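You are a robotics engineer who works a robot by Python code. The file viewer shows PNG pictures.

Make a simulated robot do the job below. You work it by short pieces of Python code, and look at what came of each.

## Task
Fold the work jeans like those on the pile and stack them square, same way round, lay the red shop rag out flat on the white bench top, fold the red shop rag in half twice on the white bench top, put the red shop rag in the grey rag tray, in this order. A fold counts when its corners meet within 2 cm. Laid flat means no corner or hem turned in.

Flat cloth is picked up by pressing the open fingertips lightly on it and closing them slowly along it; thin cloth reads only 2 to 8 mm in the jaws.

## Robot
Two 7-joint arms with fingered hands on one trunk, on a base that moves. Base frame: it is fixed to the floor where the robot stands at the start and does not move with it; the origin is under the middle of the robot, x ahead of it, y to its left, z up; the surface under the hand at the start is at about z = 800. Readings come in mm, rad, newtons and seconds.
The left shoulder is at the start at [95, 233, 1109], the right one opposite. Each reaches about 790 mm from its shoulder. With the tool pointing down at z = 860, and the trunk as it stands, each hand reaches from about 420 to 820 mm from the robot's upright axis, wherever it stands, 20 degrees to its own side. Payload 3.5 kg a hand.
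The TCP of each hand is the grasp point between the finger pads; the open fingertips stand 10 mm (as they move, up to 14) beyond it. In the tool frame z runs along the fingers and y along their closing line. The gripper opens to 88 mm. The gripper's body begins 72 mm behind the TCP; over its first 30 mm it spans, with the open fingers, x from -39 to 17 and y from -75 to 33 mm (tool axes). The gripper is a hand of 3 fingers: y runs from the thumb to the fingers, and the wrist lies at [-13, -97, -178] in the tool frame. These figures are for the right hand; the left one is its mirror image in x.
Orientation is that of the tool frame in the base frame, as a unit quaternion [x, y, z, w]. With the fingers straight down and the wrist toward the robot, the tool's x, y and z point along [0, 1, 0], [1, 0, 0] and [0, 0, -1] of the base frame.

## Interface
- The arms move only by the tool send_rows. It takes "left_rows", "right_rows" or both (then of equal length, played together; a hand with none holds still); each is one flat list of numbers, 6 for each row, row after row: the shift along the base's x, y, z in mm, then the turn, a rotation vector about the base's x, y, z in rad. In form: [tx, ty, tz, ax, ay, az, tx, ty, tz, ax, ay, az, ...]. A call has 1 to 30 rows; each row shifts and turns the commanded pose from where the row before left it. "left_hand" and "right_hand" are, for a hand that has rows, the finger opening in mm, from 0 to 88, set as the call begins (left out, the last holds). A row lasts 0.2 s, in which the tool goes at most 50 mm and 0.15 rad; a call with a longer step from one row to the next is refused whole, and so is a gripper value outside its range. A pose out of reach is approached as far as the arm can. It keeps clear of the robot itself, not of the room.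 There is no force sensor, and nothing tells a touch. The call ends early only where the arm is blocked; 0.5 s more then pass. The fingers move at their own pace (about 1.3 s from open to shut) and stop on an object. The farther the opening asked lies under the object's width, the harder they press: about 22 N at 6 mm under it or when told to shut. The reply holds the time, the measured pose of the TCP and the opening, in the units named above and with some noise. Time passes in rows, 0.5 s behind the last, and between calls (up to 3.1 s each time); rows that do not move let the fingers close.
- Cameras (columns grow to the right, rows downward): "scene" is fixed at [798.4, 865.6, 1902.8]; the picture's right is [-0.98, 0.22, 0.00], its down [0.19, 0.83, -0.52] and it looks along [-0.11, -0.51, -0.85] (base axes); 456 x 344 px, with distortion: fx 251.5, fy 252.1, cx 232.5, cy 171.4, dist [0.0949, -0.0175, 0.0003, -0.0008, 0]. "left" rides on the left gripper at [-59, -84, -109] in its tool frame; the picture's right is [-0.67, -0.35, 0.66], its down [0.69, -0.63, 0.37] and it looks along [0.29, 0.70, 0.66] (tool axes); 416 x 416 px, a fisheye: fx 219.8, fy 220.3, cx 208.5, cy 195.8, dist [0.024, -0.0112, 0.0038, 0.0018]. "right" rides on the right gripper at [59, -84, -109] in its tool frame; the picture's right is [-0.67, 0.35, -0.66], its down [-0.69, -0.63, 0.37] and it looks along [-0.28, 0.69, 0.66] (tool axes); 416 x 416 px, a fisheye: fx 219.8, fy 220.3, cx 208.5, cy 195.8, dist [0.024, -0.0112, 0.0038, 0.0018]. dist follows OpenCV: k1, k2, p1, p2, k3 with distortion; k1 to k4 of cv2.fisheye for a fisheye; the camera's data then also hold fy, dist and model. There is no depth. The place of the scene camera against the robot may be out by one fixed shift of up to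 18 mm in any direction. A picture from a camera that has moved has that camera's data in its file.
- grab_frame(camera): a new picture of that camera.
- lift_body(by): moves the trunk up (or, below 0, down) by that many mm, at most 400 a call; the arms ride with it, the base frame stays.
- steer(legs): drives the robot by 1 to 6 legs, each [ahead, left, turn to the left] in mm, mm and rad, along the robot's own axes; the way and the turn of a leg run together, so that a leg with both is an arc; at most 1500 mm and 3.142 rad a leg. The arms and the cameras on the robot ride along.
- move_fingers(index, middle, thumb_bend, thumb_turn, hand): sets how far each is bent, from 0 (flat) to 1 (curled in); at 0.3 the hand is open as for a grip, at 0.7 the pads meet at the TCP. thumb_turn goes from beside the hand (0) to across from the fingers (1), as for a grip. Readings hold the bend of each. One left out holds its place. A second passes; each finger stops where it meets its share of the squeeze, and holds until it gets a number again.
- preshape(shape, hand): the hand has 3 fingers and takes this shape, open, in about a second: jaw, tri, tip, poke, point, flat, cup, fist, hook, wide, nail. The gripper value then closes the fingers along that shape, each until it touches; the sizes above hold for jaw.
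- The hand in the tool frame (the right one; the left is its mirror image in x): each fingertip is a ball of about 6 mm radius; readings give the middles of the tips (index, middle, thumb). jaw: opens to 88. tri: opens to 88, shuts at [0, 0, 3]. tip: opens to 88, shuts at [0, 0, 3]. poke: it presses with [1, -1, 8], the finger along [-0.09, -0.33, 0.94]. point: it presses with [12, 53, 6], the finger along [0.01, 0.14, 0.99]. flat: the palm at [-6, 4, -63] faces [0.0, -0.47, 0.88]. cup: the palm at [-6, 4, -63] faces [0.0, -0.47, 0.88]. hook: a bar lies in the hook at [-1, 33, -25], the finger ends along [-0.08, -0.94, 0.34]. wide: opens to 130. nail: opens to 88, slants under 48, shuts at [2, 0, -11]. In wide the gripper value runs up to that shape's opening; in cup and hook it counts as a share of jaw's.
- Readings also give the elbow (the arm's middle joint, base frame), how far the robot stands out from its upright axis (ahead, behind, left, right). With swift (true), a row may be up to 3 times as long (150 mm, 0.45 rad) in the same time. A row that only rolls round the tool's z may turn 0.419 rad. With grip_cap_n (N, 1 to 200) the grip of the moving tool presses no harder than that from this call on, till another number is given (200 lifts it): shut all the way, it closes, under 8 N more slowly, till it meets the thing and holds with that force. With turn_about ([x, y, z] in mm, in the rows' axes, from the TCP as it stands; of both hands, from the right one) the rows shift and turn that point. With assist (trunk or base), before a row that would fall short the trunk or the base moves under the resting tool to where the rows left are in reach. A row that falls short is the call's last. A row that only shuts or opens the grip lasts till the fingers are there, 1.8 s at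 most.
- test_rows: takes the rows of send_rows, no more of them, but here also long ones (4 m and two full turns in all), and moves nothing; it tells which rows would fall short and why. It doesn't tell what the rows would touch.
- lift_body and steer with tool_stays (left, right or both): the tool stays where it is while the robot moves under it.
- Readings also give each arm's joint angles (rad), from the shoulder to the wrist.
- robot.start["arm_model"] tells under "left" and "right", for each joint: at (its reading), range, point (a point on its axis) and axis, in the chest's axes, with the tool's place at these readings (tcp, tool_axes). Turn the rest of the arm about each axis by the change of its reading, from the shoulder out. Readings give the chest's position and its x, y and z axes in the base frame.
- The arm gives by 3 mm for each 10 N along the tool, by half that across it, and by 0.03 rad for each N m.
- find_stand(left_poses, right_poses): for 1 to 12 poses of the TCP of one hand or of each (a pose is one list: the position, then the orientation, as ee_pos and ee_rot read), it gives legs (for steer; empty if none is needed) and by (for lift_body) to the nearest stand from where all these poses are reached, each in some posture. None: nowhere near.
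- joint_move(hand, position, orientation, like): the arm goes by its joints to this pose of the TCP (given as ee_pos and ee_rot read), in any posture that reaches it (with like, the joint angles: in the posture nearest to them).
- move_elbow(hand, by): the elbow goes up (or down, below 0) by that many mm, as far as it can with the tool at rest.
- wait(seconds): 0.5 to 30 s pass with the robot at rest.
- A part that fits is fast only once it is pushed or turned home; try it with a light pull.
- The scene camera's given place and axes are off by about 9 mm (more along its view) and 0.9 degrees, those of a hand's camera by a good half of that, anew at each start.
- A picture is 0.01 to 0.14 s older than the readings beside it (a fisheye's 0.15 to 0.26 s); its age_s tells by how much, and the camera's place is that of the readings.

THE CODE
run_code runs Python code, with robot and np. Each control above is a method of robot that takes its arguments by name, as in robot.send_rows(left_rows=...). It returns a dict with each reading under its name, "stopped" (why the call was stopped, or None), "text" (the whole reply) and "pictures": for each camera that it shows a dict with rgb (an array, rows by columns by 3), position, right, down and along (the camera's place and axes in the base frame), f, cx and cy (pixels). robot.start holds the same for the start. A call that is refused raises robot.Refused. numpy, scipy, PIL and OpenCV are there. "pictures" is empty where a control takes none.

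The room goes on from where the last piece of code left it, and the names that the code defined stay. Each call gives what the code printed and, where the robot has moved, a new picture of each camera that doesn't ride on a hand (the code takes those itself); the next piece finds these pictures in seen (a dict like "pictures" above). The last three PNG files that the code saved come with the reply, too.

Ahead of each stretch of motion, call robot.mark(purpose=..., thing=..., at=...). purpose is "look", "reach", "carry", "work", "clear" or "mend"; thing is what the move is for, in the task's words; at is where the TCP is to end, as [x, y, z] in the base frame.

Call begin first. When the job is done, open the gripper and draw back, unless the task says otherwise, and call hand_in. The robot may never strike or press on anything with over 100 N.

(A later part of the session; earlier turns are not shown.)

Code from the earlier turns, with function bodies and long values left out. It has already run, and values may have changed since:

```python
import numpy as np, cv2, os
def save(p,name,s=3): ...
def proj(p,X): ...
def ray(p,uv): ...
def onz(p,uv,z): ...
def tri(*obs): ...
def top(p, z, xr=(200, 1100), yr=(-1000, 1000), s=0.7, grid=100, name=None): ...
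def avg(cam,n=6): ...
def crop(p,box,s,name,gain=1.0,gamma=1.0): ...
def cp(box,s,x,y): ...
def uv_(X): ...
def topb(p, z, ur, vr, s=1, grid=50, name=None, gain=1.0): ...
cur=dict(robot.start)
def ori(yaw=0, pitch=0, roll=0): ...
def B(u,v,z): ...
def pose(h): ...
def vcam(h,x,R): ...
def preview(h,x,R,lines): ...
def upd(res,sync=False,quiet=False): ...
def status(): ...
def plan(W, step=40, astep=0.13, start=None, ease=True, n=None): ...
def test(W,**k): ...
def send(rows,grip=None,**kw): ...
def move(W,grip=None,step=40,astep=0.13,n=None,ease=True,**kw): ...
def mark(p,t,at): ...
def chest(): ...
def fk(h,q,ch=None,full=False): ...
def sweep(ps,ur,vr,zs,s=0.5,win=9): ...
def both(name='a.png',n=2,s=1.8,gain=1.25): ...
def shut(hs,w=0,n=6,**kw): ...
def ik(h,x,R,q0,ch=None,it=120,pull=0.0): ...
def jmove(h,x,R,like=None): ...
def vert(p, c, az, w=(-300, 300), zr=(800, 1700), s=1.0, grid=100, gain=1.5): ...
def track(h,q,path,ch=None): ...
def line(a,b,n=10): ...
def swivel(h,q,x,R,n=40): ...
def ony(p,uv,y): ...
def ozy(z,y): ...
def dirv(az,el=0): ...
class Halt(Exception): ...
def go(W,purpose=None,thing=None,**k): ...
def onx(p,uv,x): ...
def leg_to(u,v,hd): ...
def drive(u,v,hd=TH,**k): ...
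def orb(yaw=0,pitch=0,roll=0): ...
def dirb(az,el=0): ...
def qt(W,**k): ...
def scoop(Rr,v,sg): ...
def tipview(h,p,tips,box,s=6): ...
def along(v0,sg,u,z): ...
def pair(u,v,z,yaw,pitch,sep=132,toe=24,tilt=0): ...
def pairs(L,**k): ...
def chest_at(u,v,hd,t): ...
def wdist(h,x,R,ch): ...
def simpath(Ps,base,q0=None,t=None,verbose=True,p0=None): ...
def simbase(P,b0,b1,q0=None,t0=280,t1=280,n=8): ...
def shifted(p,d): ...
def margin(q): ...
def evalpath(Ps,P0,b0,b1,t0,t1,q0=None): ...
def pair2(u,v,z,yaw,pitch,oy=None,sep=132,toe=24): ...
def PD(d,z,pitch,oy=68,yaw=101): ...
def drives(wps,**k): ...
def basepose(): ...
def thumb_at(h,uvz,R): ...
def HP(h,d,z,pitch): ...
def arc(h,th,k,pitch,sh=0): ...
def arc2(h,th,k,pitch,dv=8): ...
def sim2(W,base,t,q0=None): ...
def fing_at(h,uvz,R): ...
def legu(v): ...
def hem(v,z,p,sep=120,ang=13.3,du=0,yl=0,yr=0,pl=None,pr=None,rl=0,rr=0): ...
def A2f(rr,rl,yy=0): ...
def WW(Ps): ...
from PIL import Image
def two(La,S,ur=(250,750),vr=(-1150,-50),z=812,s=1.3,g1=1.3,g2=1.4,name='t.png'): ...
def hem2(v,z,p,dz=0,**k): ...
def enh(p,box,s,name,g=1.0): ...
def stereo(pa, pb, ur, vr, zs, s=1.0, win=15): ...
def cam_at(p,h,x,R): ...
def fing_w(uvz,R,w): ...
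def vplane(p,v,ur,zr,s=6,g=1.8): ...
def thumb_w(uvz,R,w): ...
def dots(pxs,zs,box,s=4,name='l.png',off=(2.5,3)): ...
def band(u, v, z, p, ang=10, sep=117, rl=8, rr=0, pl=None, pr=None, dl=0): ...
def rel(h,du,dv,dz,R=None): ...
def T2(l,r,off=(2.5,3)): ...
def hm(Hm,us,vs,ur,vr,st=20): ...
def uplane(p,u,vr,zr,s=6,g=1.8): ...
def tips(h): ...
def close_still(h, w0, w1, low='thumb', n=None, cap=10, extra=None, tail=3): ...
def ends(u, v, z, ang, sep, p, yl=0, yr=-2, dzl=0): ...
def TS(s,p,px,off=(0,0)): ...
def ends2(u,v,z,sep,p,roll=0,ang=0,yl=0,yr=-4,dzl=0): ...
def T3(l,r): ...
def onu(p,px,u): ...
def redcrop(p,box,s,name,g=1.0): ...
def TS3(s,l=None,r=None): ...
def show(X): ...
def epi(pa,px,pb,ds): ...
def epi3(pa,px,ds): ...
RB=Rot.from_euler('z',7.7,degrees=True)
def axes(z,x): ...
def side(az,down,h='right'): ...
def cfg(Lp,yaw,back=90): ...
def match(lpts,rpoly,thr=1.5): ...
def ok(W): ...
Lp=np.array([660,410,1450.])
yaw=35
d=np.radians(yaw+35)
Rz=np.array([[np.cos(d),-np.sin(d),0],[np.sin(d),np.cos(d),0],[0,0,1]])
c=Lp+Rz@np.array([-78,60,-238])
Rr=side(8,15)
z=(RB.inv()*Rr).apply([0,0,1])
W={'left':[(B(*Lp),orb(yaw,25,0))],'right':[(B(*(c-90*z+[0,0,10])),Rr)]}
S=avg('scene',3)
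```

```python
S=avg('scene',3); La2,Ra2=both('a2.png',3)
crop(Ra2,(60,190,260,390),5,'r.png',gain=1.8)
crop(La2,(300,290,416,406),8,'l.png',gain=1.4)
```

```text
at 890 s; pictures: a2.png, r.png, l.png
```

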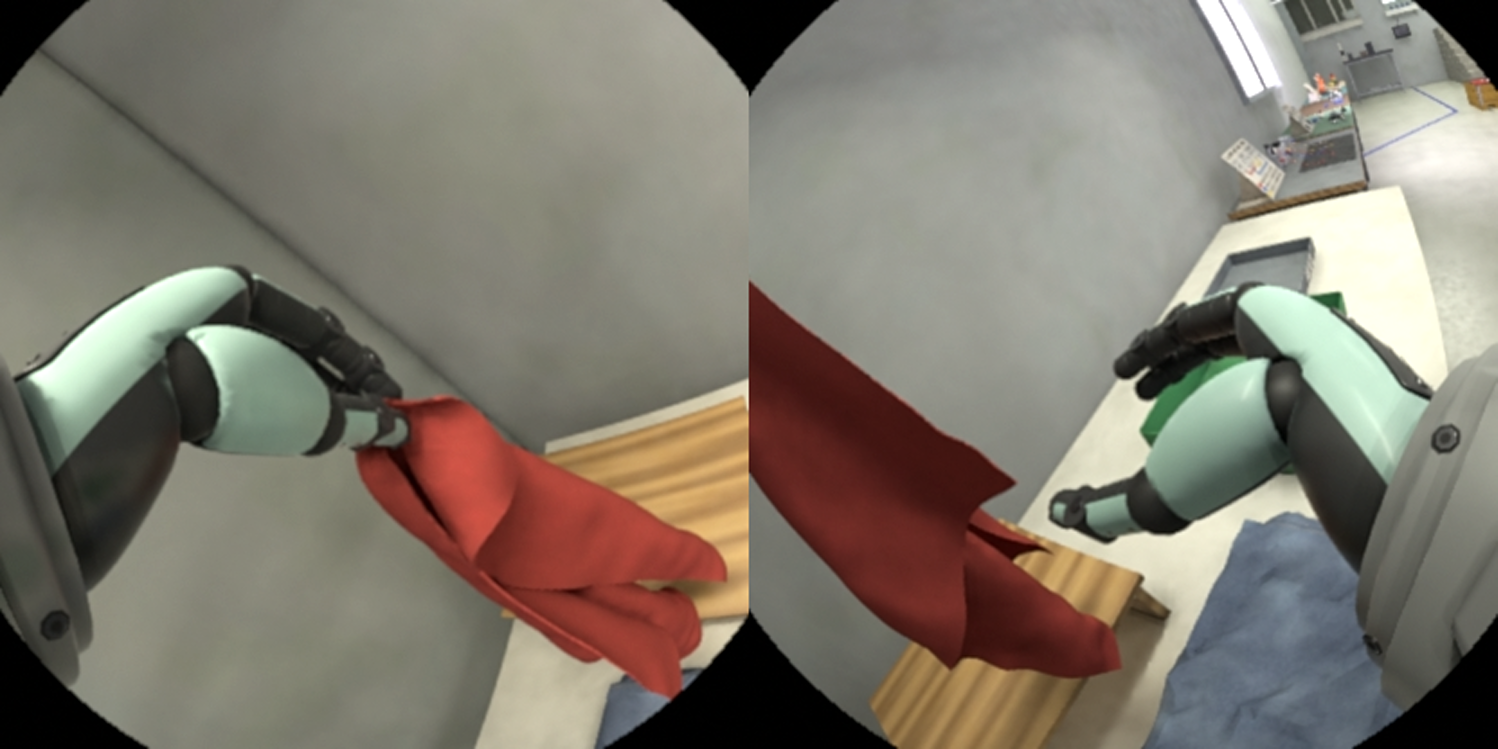

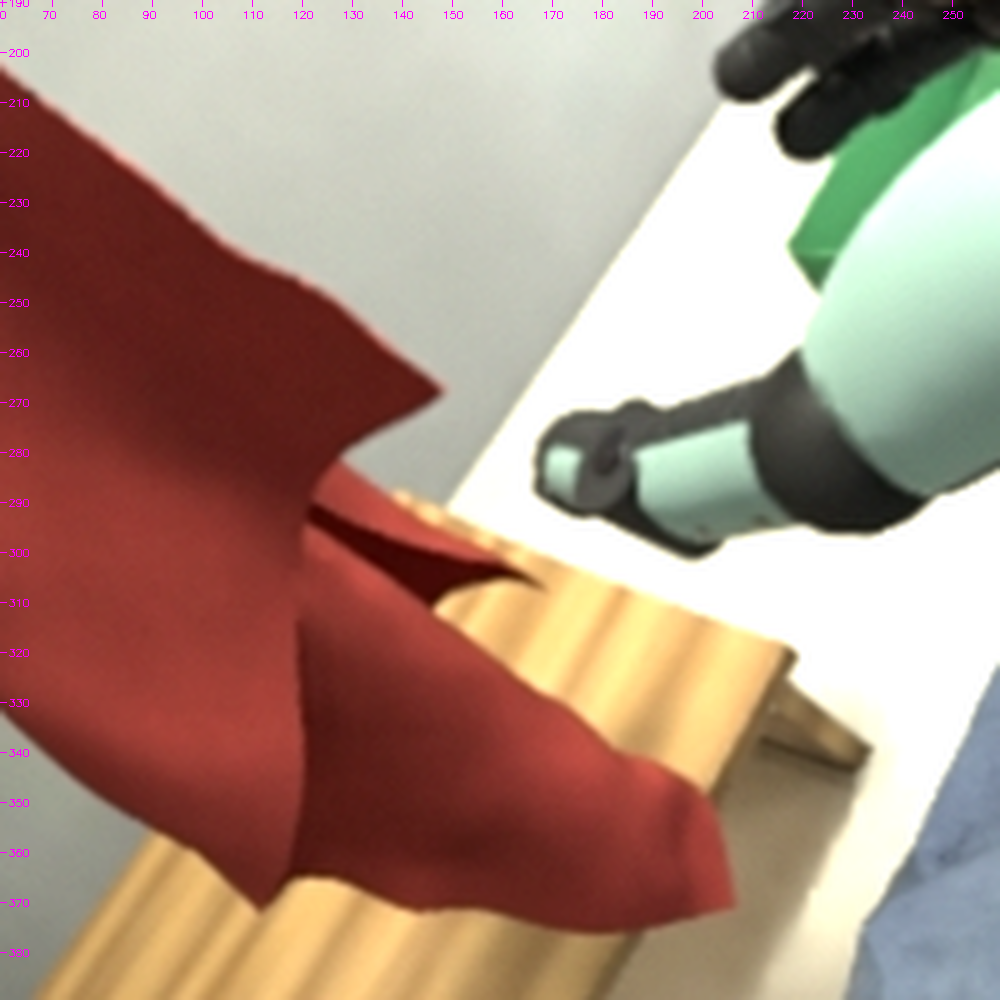

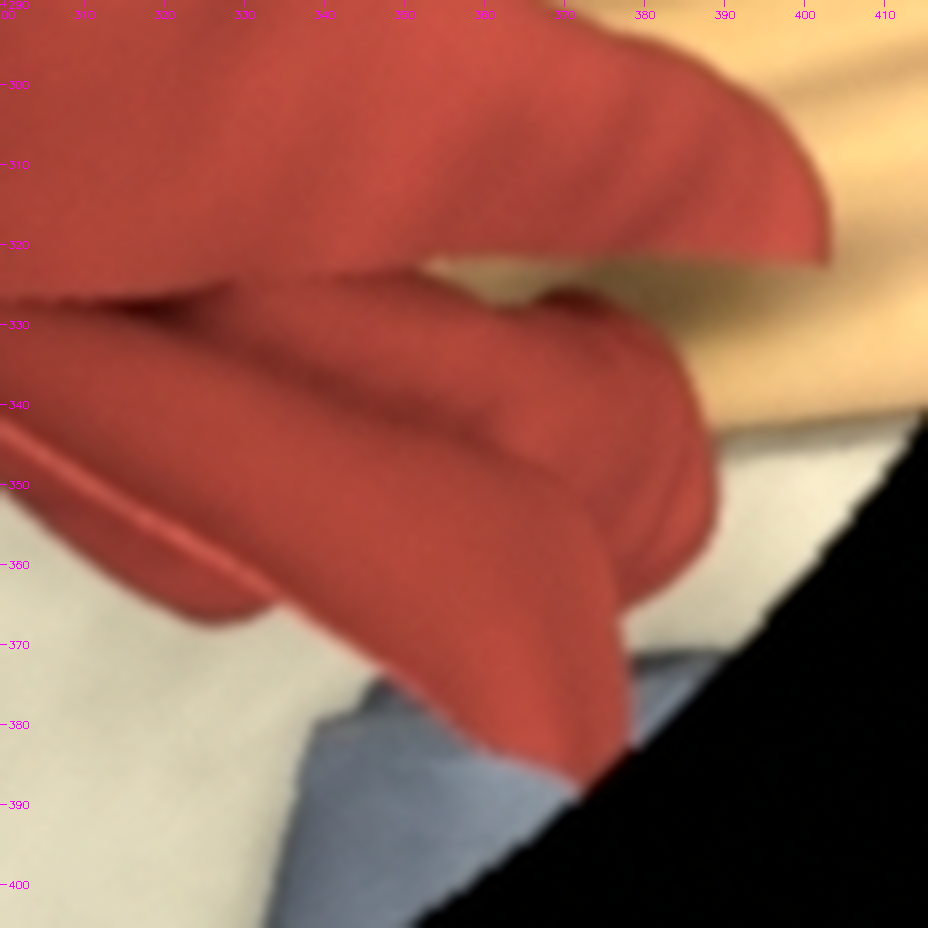

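```python
for l in [(374,389),(376,391),(378,392),(378,395),(376,387)]: print(l,T3(l,(148.5,267.5)))
epi3(Ra2,(148.5,267.5),range(190,270,10))
match([(368,386),(360,383),(350,375),(336,366)],[(148.5,267.5),(125,248),(105,237),(80,218),(60,203),(30,181)])
match([(378,382),(378,372),(376,362),(372,354),(365,348)],[(148.5,267.5),(135,276),(127,281),(121,292),(119,310)])
print('C3',T3((403.3,322.5),(168,307)),'C2',T3((389,352),(206.5,370.5)),T3((386,360),(206.5,370.5)))
print(np.round([uv_(t) for t in tips('right')]) if not isinstance(tips('right'),dict) else tips('right'))
```

```text
(374, 389) (array([ 576.,  360., 1216.]), [2.3, 2.3])
(376, 391) (array([ 575.,  358., 1216.]), [4.0, 4.0])
(378, 392) (array([ 574.,  357., 1216.]), [5.4, 5.4])
(378, 395) (array([ 571.,  357., 1217.]), [6.4, 6.4])
(376, 387) (array([ 579.,  358., 1214.]), [2.8, 2.8])
190 [547.0, 371.0, 1235.0] L [353.1 413.6] R [148.5 267.5] S [298.5 154.1]
200 [555.0, 368.0, 1230.0] L [358.2 406.4] R [148.5 267.5] S [295.5 155.2]
210 [563.0, 366.0, 1225.0] L [363.  399.3] R [148.5 267.5] S [292.6 156.3]
220 [571.0, 364.0, 1220.0] L [367.6 392.3] R [148.5 267.5] S [289.7 157.3]
230 [579.0, 361.0, 1214.0] L [371.8 385.5] R [148.5 267.5] S [286.8 158.4]
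240 [588.0, 359.0, 1209.0] L [375.8 378.7] R [148.5 267.5] S [284.  159.5]
250 [596.0, 356.0, 1204.0] L [379.6 372.2] R [148.5 267.5] S [281.2 160.5]
260 [604.0, 354.0, 1199.0] L [383.2 365.7] R [148.5 267.5] S [278.4 161.5]
(368, 386) (array([ 579.,  362., 1229.]), [0.0, 0.0])
(360, 383) (array([ 583.,  366., 1254.]), [0.0, 0.0])
(350, 375) (array([ 590.,  371., 1279.]), [0.1, 0.1])
(336, 366) (array([ 598.,  376., 1309.]), [0.1, 0.1])
(378, 382) (array([ 585.,  357., 1210.]), [2.2, 2.2])
(378, 372) (array([ 596.,  358., 1205.]), [0.1, 0.1])
(376, 362) (array([ 609.,  364., 1200.]), [0.1, 0.1])
(372, 354) (array([ 620.,  371., 1198.]), [0.0, 0.0])
(365, 348) (array([ 628.,  383., 1196.]), [0.0, 0.0])
C3 (array([ 689.,  353., 1062.]), [5.4, 5.4]) C2 (array([655., 413., 901.]), [14.6, 14.6]) (array([633., 412., 936.]), [14.6, 14.6])
[[ 538.  243. 1252.]
 [ 534.  242. 1239.]
 [ 535.  310. 1248.]]
at 890 s; pictures: none, as the robot has not moved
```

```python
Lc=(B(660,410,1450),orb(35,25,0))
Rg=side(6,17)
Pg=np.array([592,361.5,1225.5])
for rf in [orb(0,10,20),orb(15,10,30),orb(20,15,0)]:
    W={'left':[Lc,(B(640,440,1440),orb(20,25,0)),(B(600,500,1420),orb(-5,20,0))],'right':[(B(*Pg),Rg),(B(580,300,1300),side(30,40)),(B(580,270,1470),rf)]}
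    print(qt(W))
```

```text
every row is in reach
every row is in reach
every row is in reach
at 890 s; pictures: scene
```

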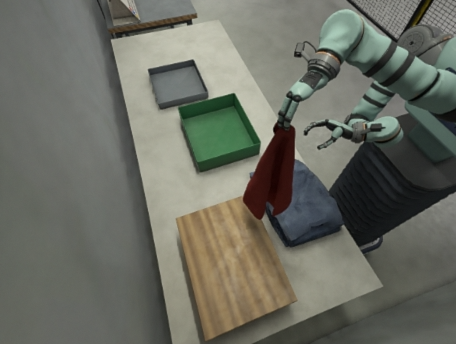

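```python
go({'right':[(B(*Pg),Rg)]},'reach','red shop rag corner',grip={'right':46},n=6)
status()
La2,Ra2=both('a2.png',3)
crop(Ra2,(110,140,290,320),5,'r.png',gain=1.8)
crop(La2,(300,290,416,406),8,'l.png',gain=1.4)
```

```text
left [ 597.6  495.5 1453.1] bench [ 658.6  411.  1453.1] w 0.0 err [-1.5  0.8  3.1] 0.02 elbow [232.6, 541.9, 1481.7] q [ 2.04 -0.02 -0.99  0.32  1.12 -1.92  1.82]
right [ 538.1  439.7 1229.6] bench [ 592.2  363.6 1229.6] w 45.8 err [-0.1  2.1  4.1] 0.012 elbow [211.0, 276.2, 1133.9] q [ 0.67 -0.07 -0.56  1.65 -0.27 -2.02  3.02]
t 891.3 base [-24.0, 429.5, 0.137] trunk [-430.0, 25.0] chest [-48.9, 423.5, 1355.7]
at 892 s; pictures: scene, a2.png, r.png, l.png
```

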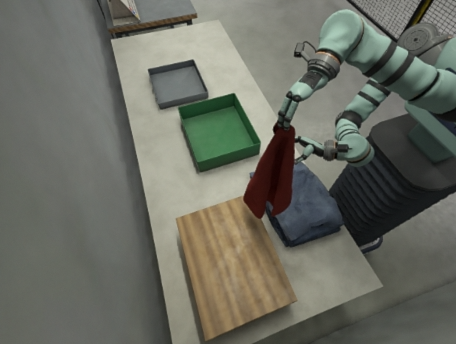

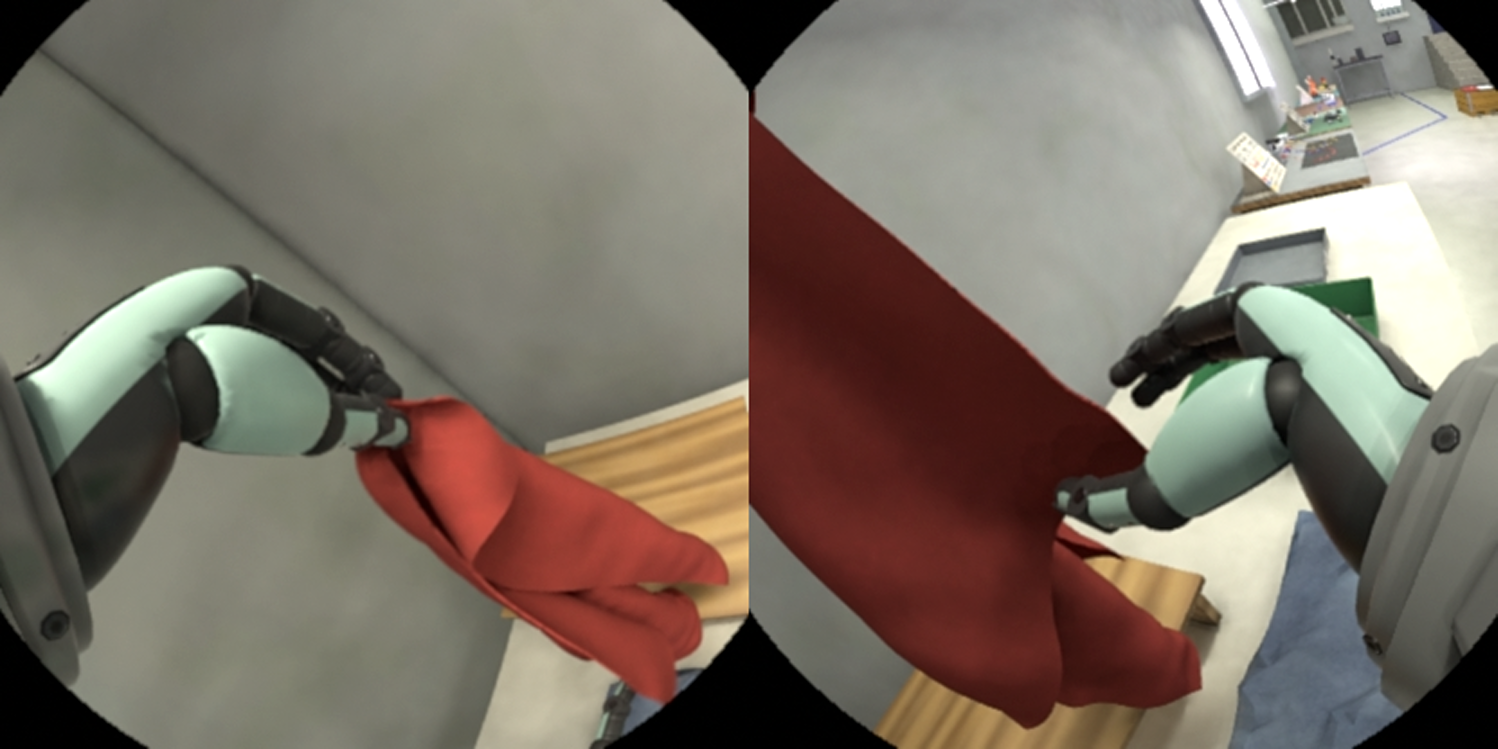

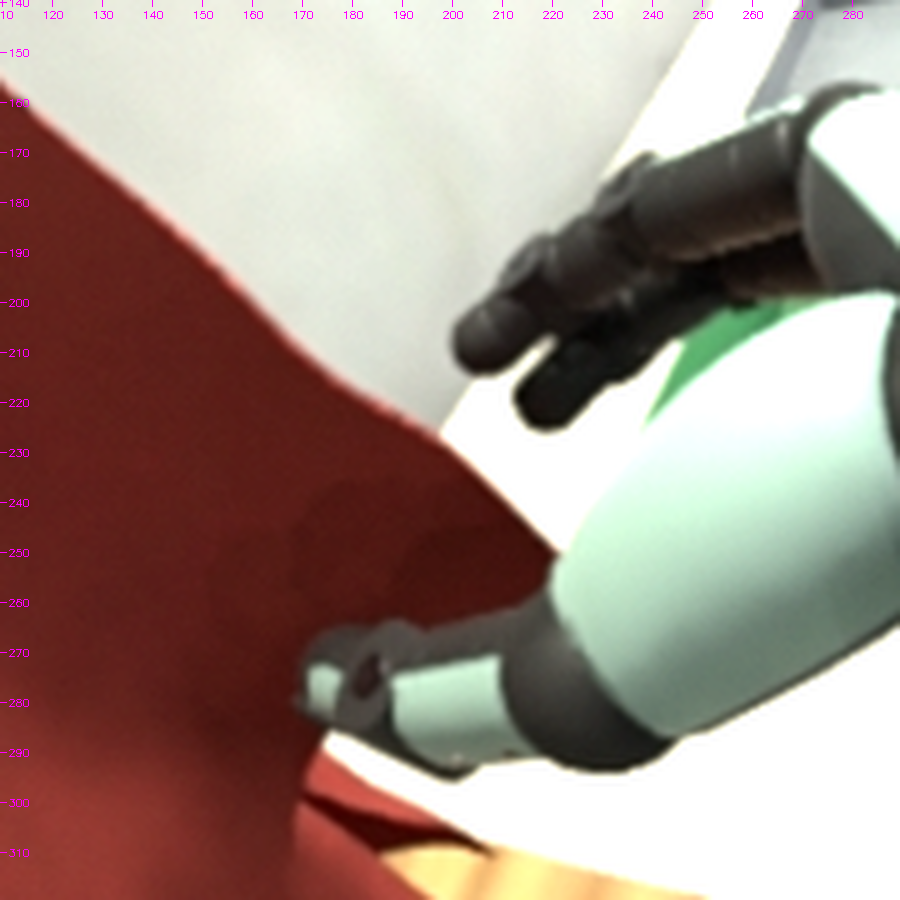

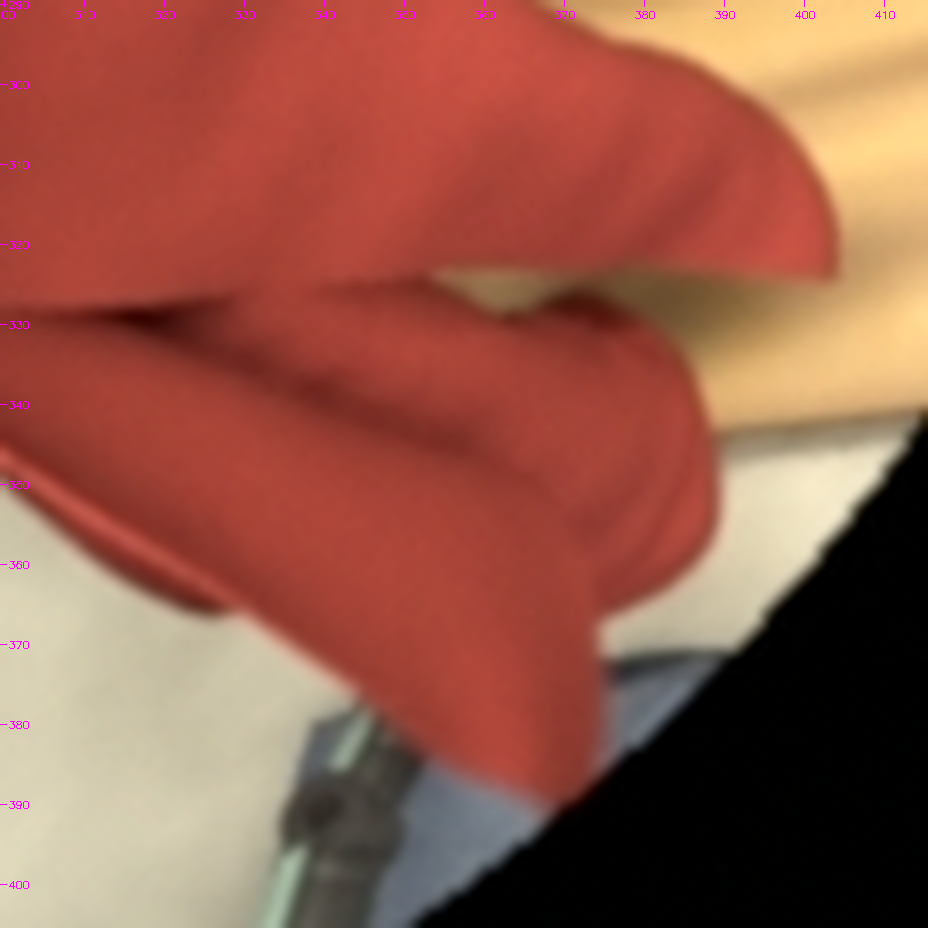

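```python
def intool(h,X):
    p,R=pose(h); return R.inv().apply(np.array(X)-p)
def onplane_tool(h,pic,px,y):
    p,R=pose(h); o=np.array(pic['position']); d=ray(pic,px)
    if isinstance(d,tuple): o,d=d
    o=R.inv().apply(o-p); d=R.inv().apply(d); return o+d*(y-o[1])/d[1]
for l in [(366,391),(360,387),(350,380),(340,372)]:
    rp=np.array([(221,250),(200,228),(175,215),(150,190),(110,156)],float); ts=np.linspace(0,4,200); rr=np.c_[np.interp(ts,range(5),rp[:,0]),np.interp(ts,range(5),rp[:,1])]
    b=min((T3(l,tuple(r)) for r in rr),key=lambda a:a[1][0]); print(l,b,np.round(intool('right',B(*b[0]))))
for px in [(221,250),(200,228),(175,215),(174,286)]:
    print(px,[np.round(onplane_tool('right',Ra2,px,y)) for y in (-4,0,4)])
p,R=pose('right'); print(proj(Ra2,p+R.apply([0,0,3])))
```

```text
(366, 391) (array([ 576.,  367., 1225.]), [3.7, 3.7]) [ -9.  -5. -14.]
(360, 387) (array([ 578.,  371., 1230.]), [0.0, 0.0]) [ -4.  -9. -13.]
(350, 380) (array([ 585.,  376., 1260.]), [0.0, 0.0]) [ 27. -13. -15.]
(340, 372) (array([ 593.,  379., 1288.]), [0.0, 0.0]) [ 57. -15. -15.]
(221, 250) [array([-11.,  -4.,  -7.]), array([-15.,   0.,  -2.]), array([-18.,   4.,   3.])]
(200, 228) [array([11., -4., -9.]), array([ 9.,  0., -4.]), array([6., 4., 1.])]
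(175, 215) [array([27., -4., -1.]), array([25.,  0.,  4.]), array([23.,  4.,  9.])]
(174, 286) [array([-44.,  -4.,  95.]), array([-49.,   0., 105.]), array([-54.,   4., 115.])]
[202.12687442 238.68653047]
at 892 s; pictures: none, as the robot has not moved
```

```python
mark('reach','red shop rag corner',B(*Pg))
send({'right':np.zeros((5,6))},grip={'right':0},grip_cap_n=16)
status()
La2,Ra2=both('a2.png',2)
crop(Ra2,(110,140,290,320),5,'r.png',gain=1.8)
```

```text
left [ 597.4  495.5 1453. ] bench [ 658.4  411.  1453. ] w 0.0 err [-1.7  0.8  3. ] 0.02 elbow [230.6, 540.5, 1480.8] q [ 2.04 -0.02 -0.99  0.32  1.12 -1.92  1.82]
right [ 538.3  439.6 1229.1] bench [ 592.3  363.5 1229.1] w 0.0 err [0.1 2.  3.6] 0.01 elbow [212.5, 279.4, 1133.6] q [ 0.67 -0.07 -0.56  1.65 -0.27 -2.01  3.02]
t 894.4 base [-24.0, 429.5, 0.137] trunk [-430.0, 25.0] chest [-49.2, 423.5, 1355.7]
at 895 s; pictures: scene, a2.png, r.png
```

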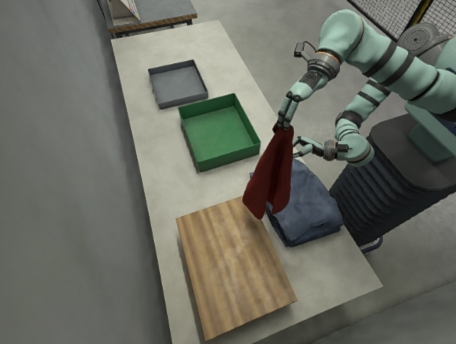

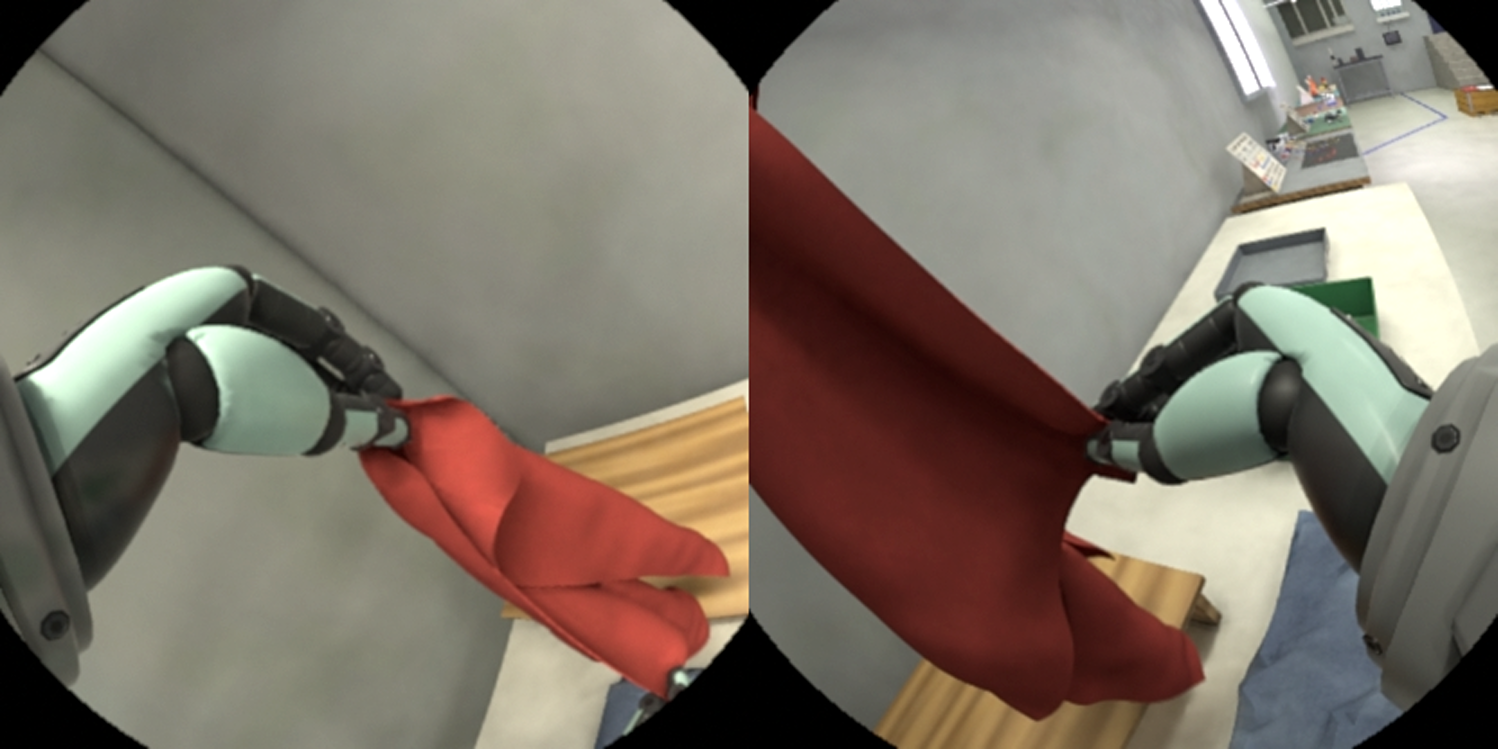

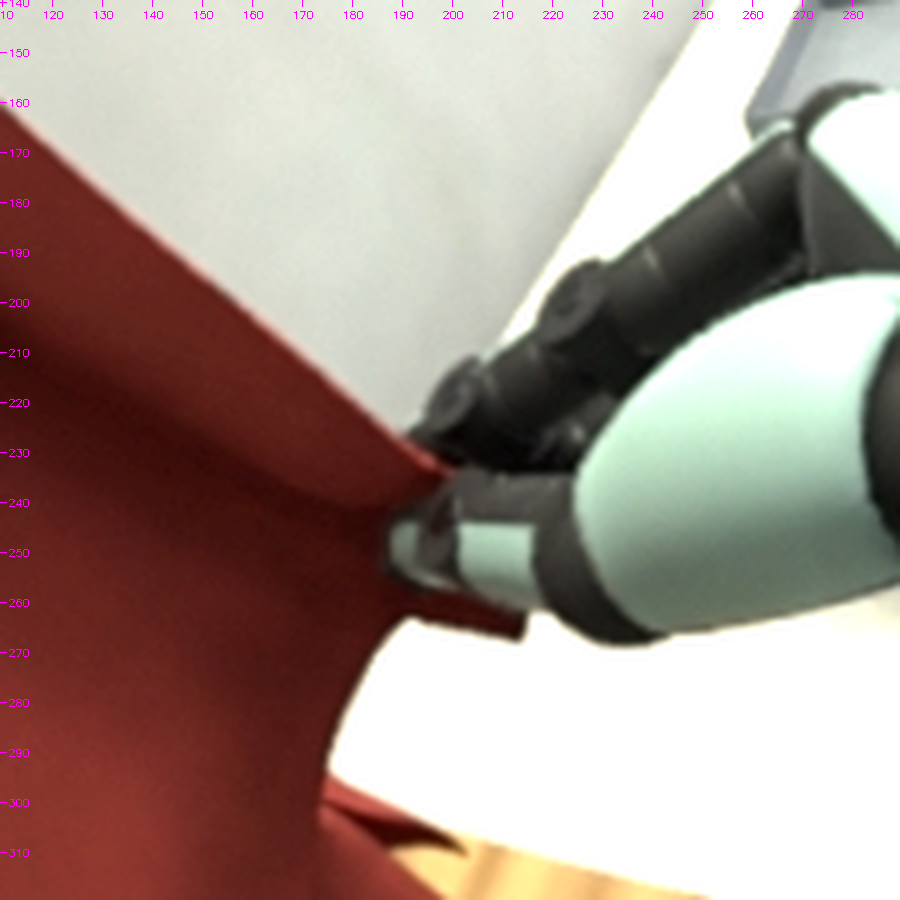

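```python
W={'left':[(B(640,445,1435),orb(15,25,0)),(B(600,510,1400),orb(-20,20,0))],'right':[(B(580,320,1310),side(30,42)),(B(580,320,1490),orb(10,10,0))]}
print(qt(W))
go(W,'work','red shop rag',n=16)
status()
S=avg('scene',2);La2,Ra2=both('a2.png',2)
crop(S,(230,70,370,250),6,'s.png',gain=1.8)
```

```text
every row is in reach
left [ 523.1  589.3 1403.1] bench [ 597.3  513.9 1403.1] w 0.0 err [-3.2  3.5  3.1] 0.017 elbow [229.5, 825.3, 1383.3] q [ 1.39  0.78 -0.64  1.68  1.46 -1.66  1.18]
right [ 533.4  396.6 1493.5] bench [ 581.7  321.6 1493.5] w 0.0 err [1.5 1.8 3.5] 0.007 elbow [337.4, 254.6, 1389.7] q [ 1.54  0.28  0.    1.4   1.56 -2.78  1.5 ]
t 900.0 base [-24.0, 429.5, 0.137] trunk [-430.0, 25.0] chest [-48.1, 425.2, 1356.6]
at 901 s; pictures: scene, a2.png, s.png
```

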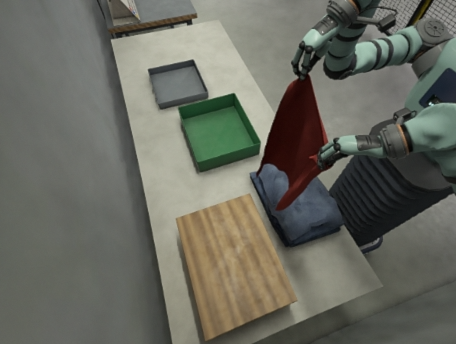

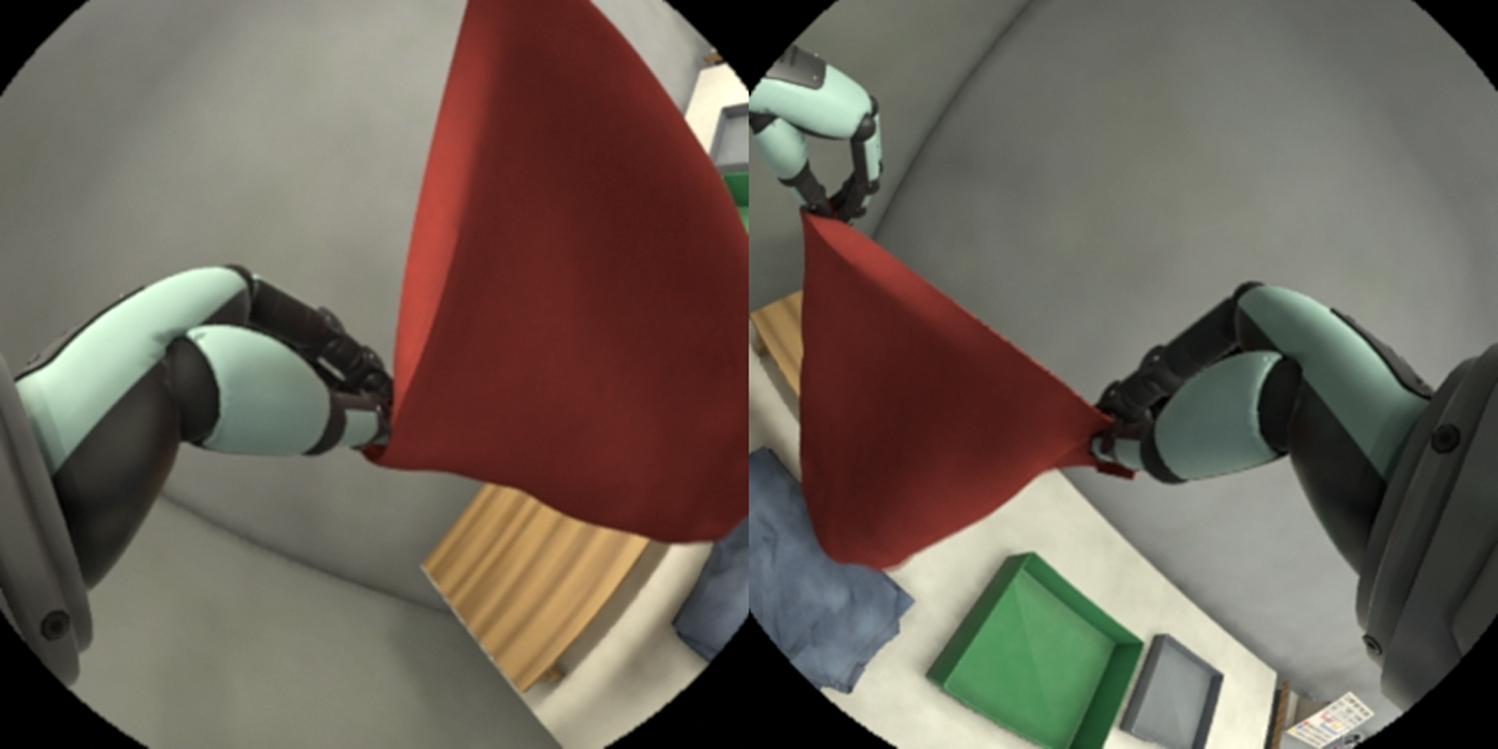

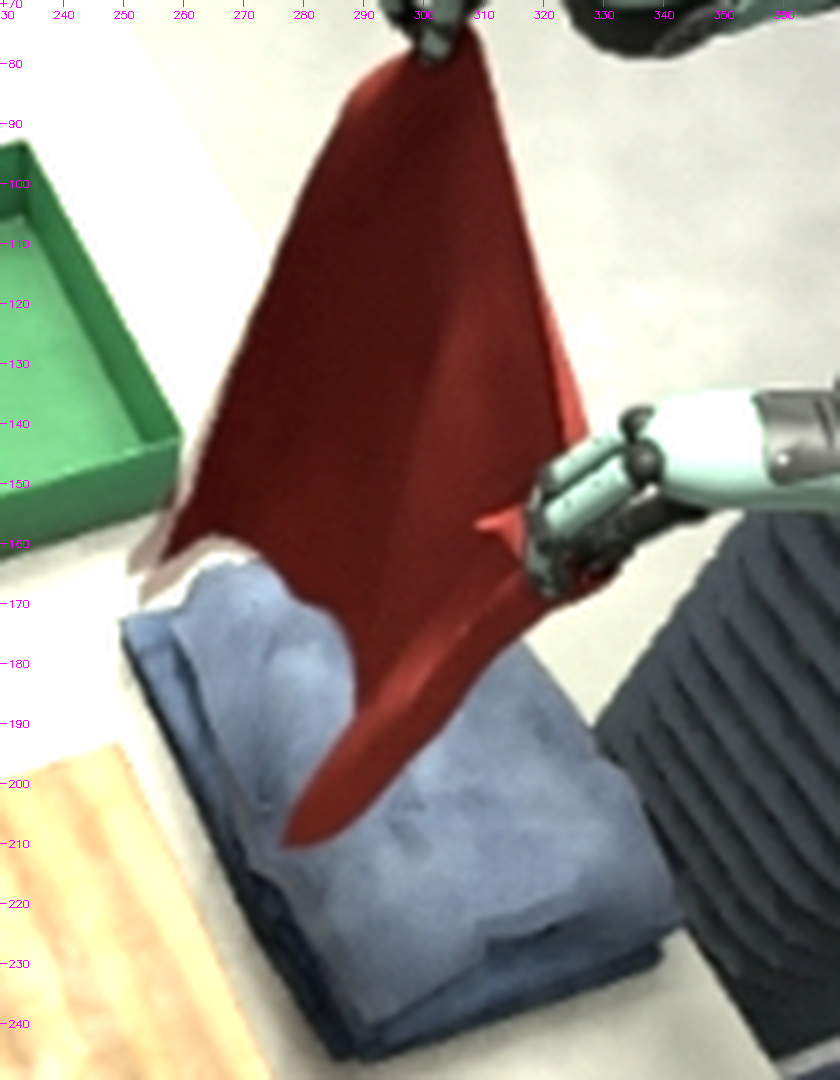

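```python
W1={'left':[(B(598,530,1412),orb(-20,20,0))]}
W2={'left':[(B(585,590,1400),orb(-15,15,-20)),(B(540,560,1240),side(-65,25,'left'))]}
print(qt({'left':W1['left']+W2['left']}))
r1=plan(W1,n=3,ease=False)
go(W1,'clear','red shop rag',grip={'left':50},n=4)
go(W2,'reach','red shop rag second corner',n=12)
robot.wait(seconds=2.0)
status()
S=avg('scene',2);La2,Ra2=both('a2.png',2)
crop(S,(230,70,370,250),6,'s.png',gain=1.8)
```

```text
every row is in reach
STOPPED stopped in row 8 (left hand): the arm was blocked; the commanded pose is now the measured one
t: 908.0
left_ee_pos: [480.3, 663.1, 1367.8]
left_ee_rot: [0.622, 0.704, -0.127, 0.319]
left_gripper_width: 50.3
left_shape: jaw
left_bend: [0.47, 0.47, 0.47, 1.0]
left_fingertips: [[-5.2, 31.4, 2.6], [9.4, 31.2, 3.0], [-0.2, -31.4, 2.9]]
left_joint angles: [0.981, 1.021, -0.377, 1.899, 1.534, -1.374, 1.52]
left_elbow: [147.5, 907.9, 1318.2]
right_ee_pos: [533.3, 396.7, 1493.3]
right_ee_rot: [0.588, 0.804, 0.071, 0.054]
right_gripper_width: 0.0
right_shape: jaw
right_bend: [0.7, 0.72, 0.7, 1.0]
right_fingertips: [[6.2, 2.3, 3.1], [-9.5, -1.5, 1.6], [-2.7, -3.8, 2.5]]
right_joint angles: [1.545, 0.279, 0.0, 1.393, 1.557, -2.773, 1.497]
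right_elbow: [337.4, 254.6, 1389.7]
left joints allow a turn about the tool's z of: [2.094, -1.745]
trunk travel left (down, up): [-429.0, 26.0]
robot x, y, heading: [-24.0, 429.5, 0.137]
stands out: [583.0, 252.0, 530.0, 301.0]
chest position: [-48.6, 425.3, 1356.6]
chest axes: [[0.9905, 0.1371, -0.0051], [-0.1371, 0.9906, -0.0006], [0.0049, 0.0013, 1.0]]
stopped in row 8 (left hand): the arm was blocked; the commanded pose is now the measured one
Traceback (most recent call last):
  File "code353", line 6, in <module>
    go(W2,'reach','red shop rag second corner',n=12)
    ~~^^^^^^^^^^^^^^^^^^^^^^^^^^^^^^^^^^^^^^^^^^^^^^
  File "code48", line 11, in go
    if not move(W,**k): raise Halt('stopped')
                        ^^^^^^^^^^^^^^^^^^^^^
Halt: stopped
at 908 s; pictures: scene
```

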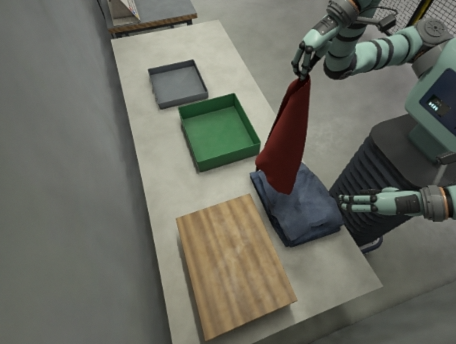

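```python
status()
print(uv_(np.array(cur['left_elbow'])))
S=avg('scene',2);La2,Ra2=both('a2.png',2)
Image.fromarray(cv2.resize(np.clip(S['rgb']*1.3,0,255).astype(np.uint8),None,fx=3,fy=3,interpolation=cv2.INTER_CUBIC)).save('s.png')
```

```text
left [ 480.3  663.1 1367.8] bench [ 564.8  592.8 1367.8] w 50.3 err [0. 0. 0.] 0.0 elbow [147.5, 907.9, 1318.2] q [ 0.98  1.02 -0.38  1.9   1.53 -1.37  1.52]
right [ 533.3  396.7 1493.3] bench [ 581.6  321.7 1493.3] w 0.0 err [0. 0. 0.] 0.0 elbow [337.4, 254.6, 1389.7] q [ 1.54  0.28  0.    1.39  1.56 -2.77  1.5 ]
t 908.0 base [-24.0, 429.5, 0.137] trunk [-429.0, 26.0] chest [-48.6, 425.3, 1356.6]
[ 267.8  880.  1318.2]
at 912 s; pictures: a2.png, s.png
```

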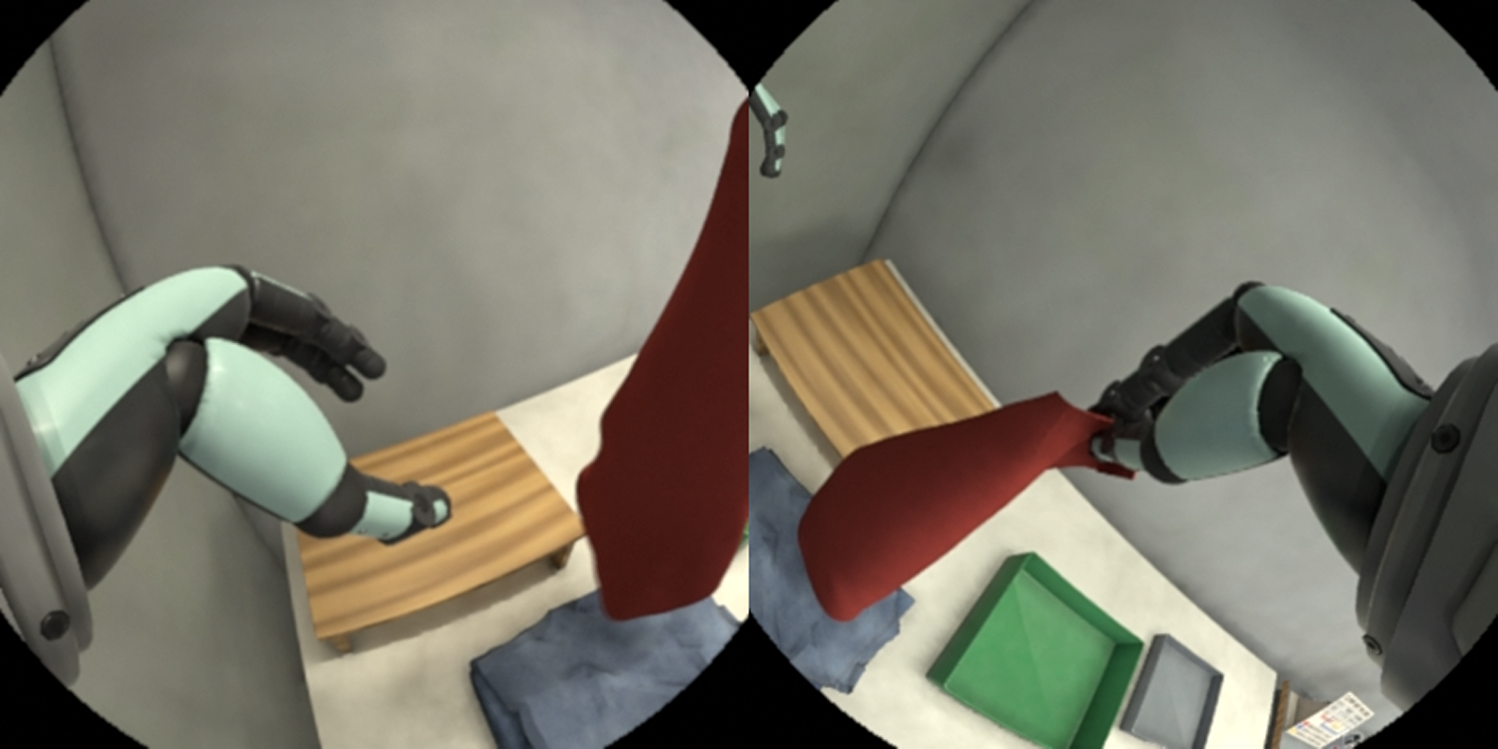

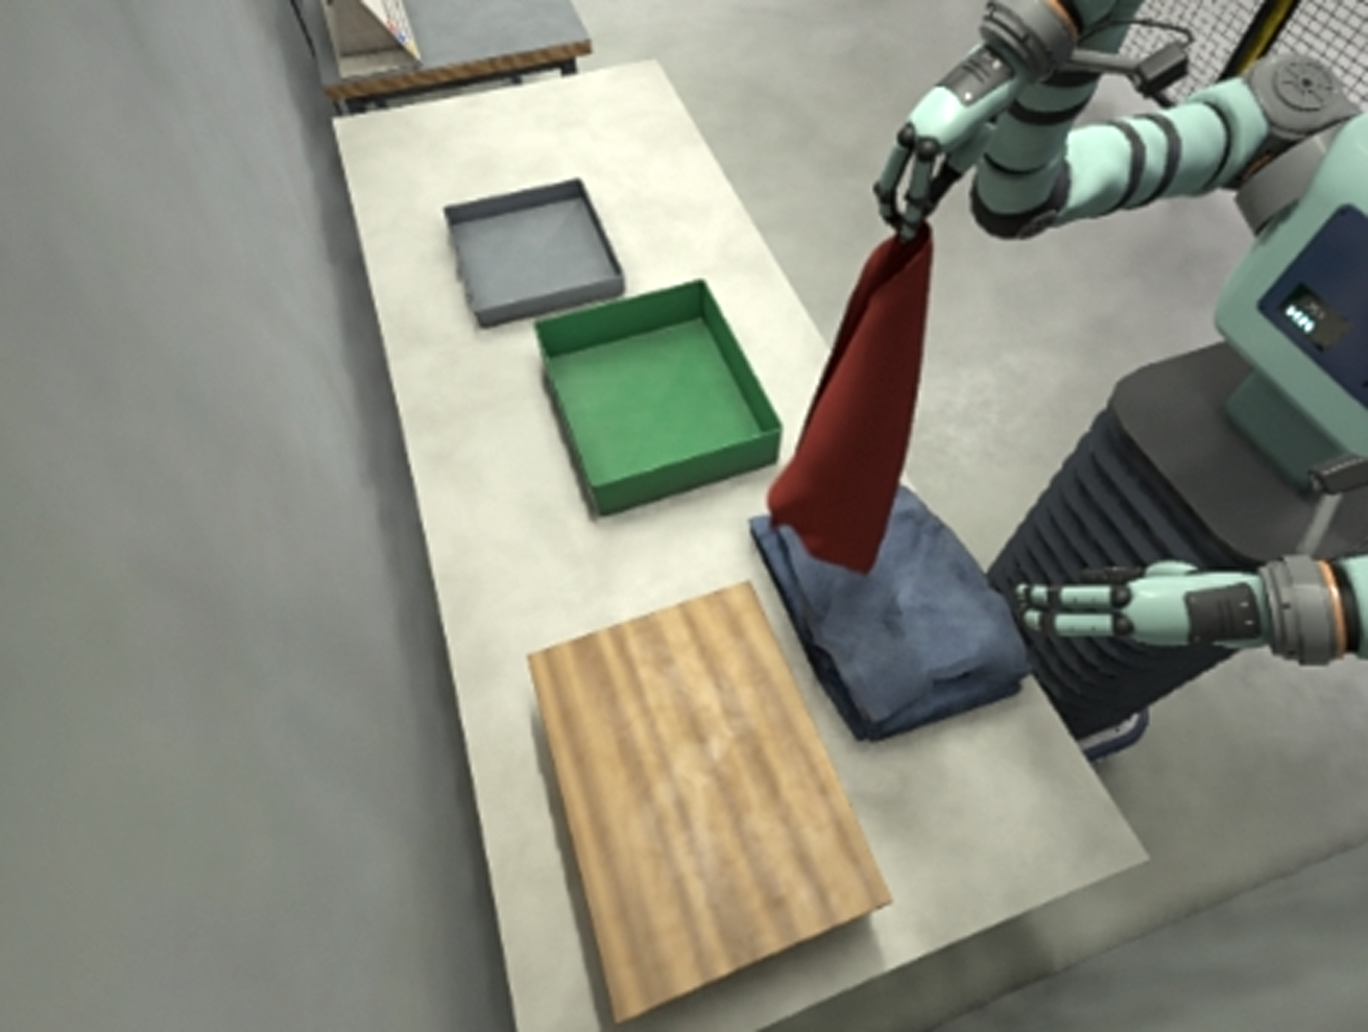

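```python
mark('carry','red shop rag',B(582,22,1493))
drives([(34,130,0)])
status(); print(basepose())
for yaw,pit,roll in [(70,10,0),(90,10,0),(100,5,0),(110,5,0)]:
    W={'right':[(B(560,40,1495),orb(yaw,pit,roll))],'left':[(B(520,290,1260),side(-65,25,'left'))]}
    print(yaw,qt(W))
S=avg('scene',2);La2,Ra2=both('a2.png',2)
crop(S,(220,40,340,180),7,'s.png',gain=1.8)
```

```text
base at [ 33. 129.] hd -0.0 []
left [ 519.6  373.8 1368.2] bench [ 565.   300.8 1368.2] w 50.3 err [0. 0. 0.] 0.0 elbow [189.6, 612.9, 1318.1] q [ 0.98  1.02 -0.38  1.9   1.54 -1.38  1.52]
right [ 572.9  108.9 1493.6] bench [ 582.3   31.2 1493.6] w 0.0 err [0. 0. 0.] 0.0 elbow [376.6, -43.5, 1393.2] q [ 1.54  0.28  0.    1.4   1.56 -2.78  1.5 ]
t 914.7 base [15.0, 132.0, 0.134] trunk [-429.0, 26.0] chest [-8.7, 136.5, 1355.4]
(np.float64(32.6), np.float64(128.8), np.float64(-0.022365545246968))
70 every row is in reach
90 every row is in reach
100 right hand would fall short: row 14 (row 14: the arm is stretched; short by 1.0 mm and 0.052 rad; no clear posture reaches the last pose from here; it does with the base 
110 right hand would fall short: row 13, 14 (row 13: the arm is stretched; short by 1.0 mm and 0.052 rad; no clear posture reaches the last pose from here; it does with the b
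at 916 s; pictures: scene, a2.png, s.png
```

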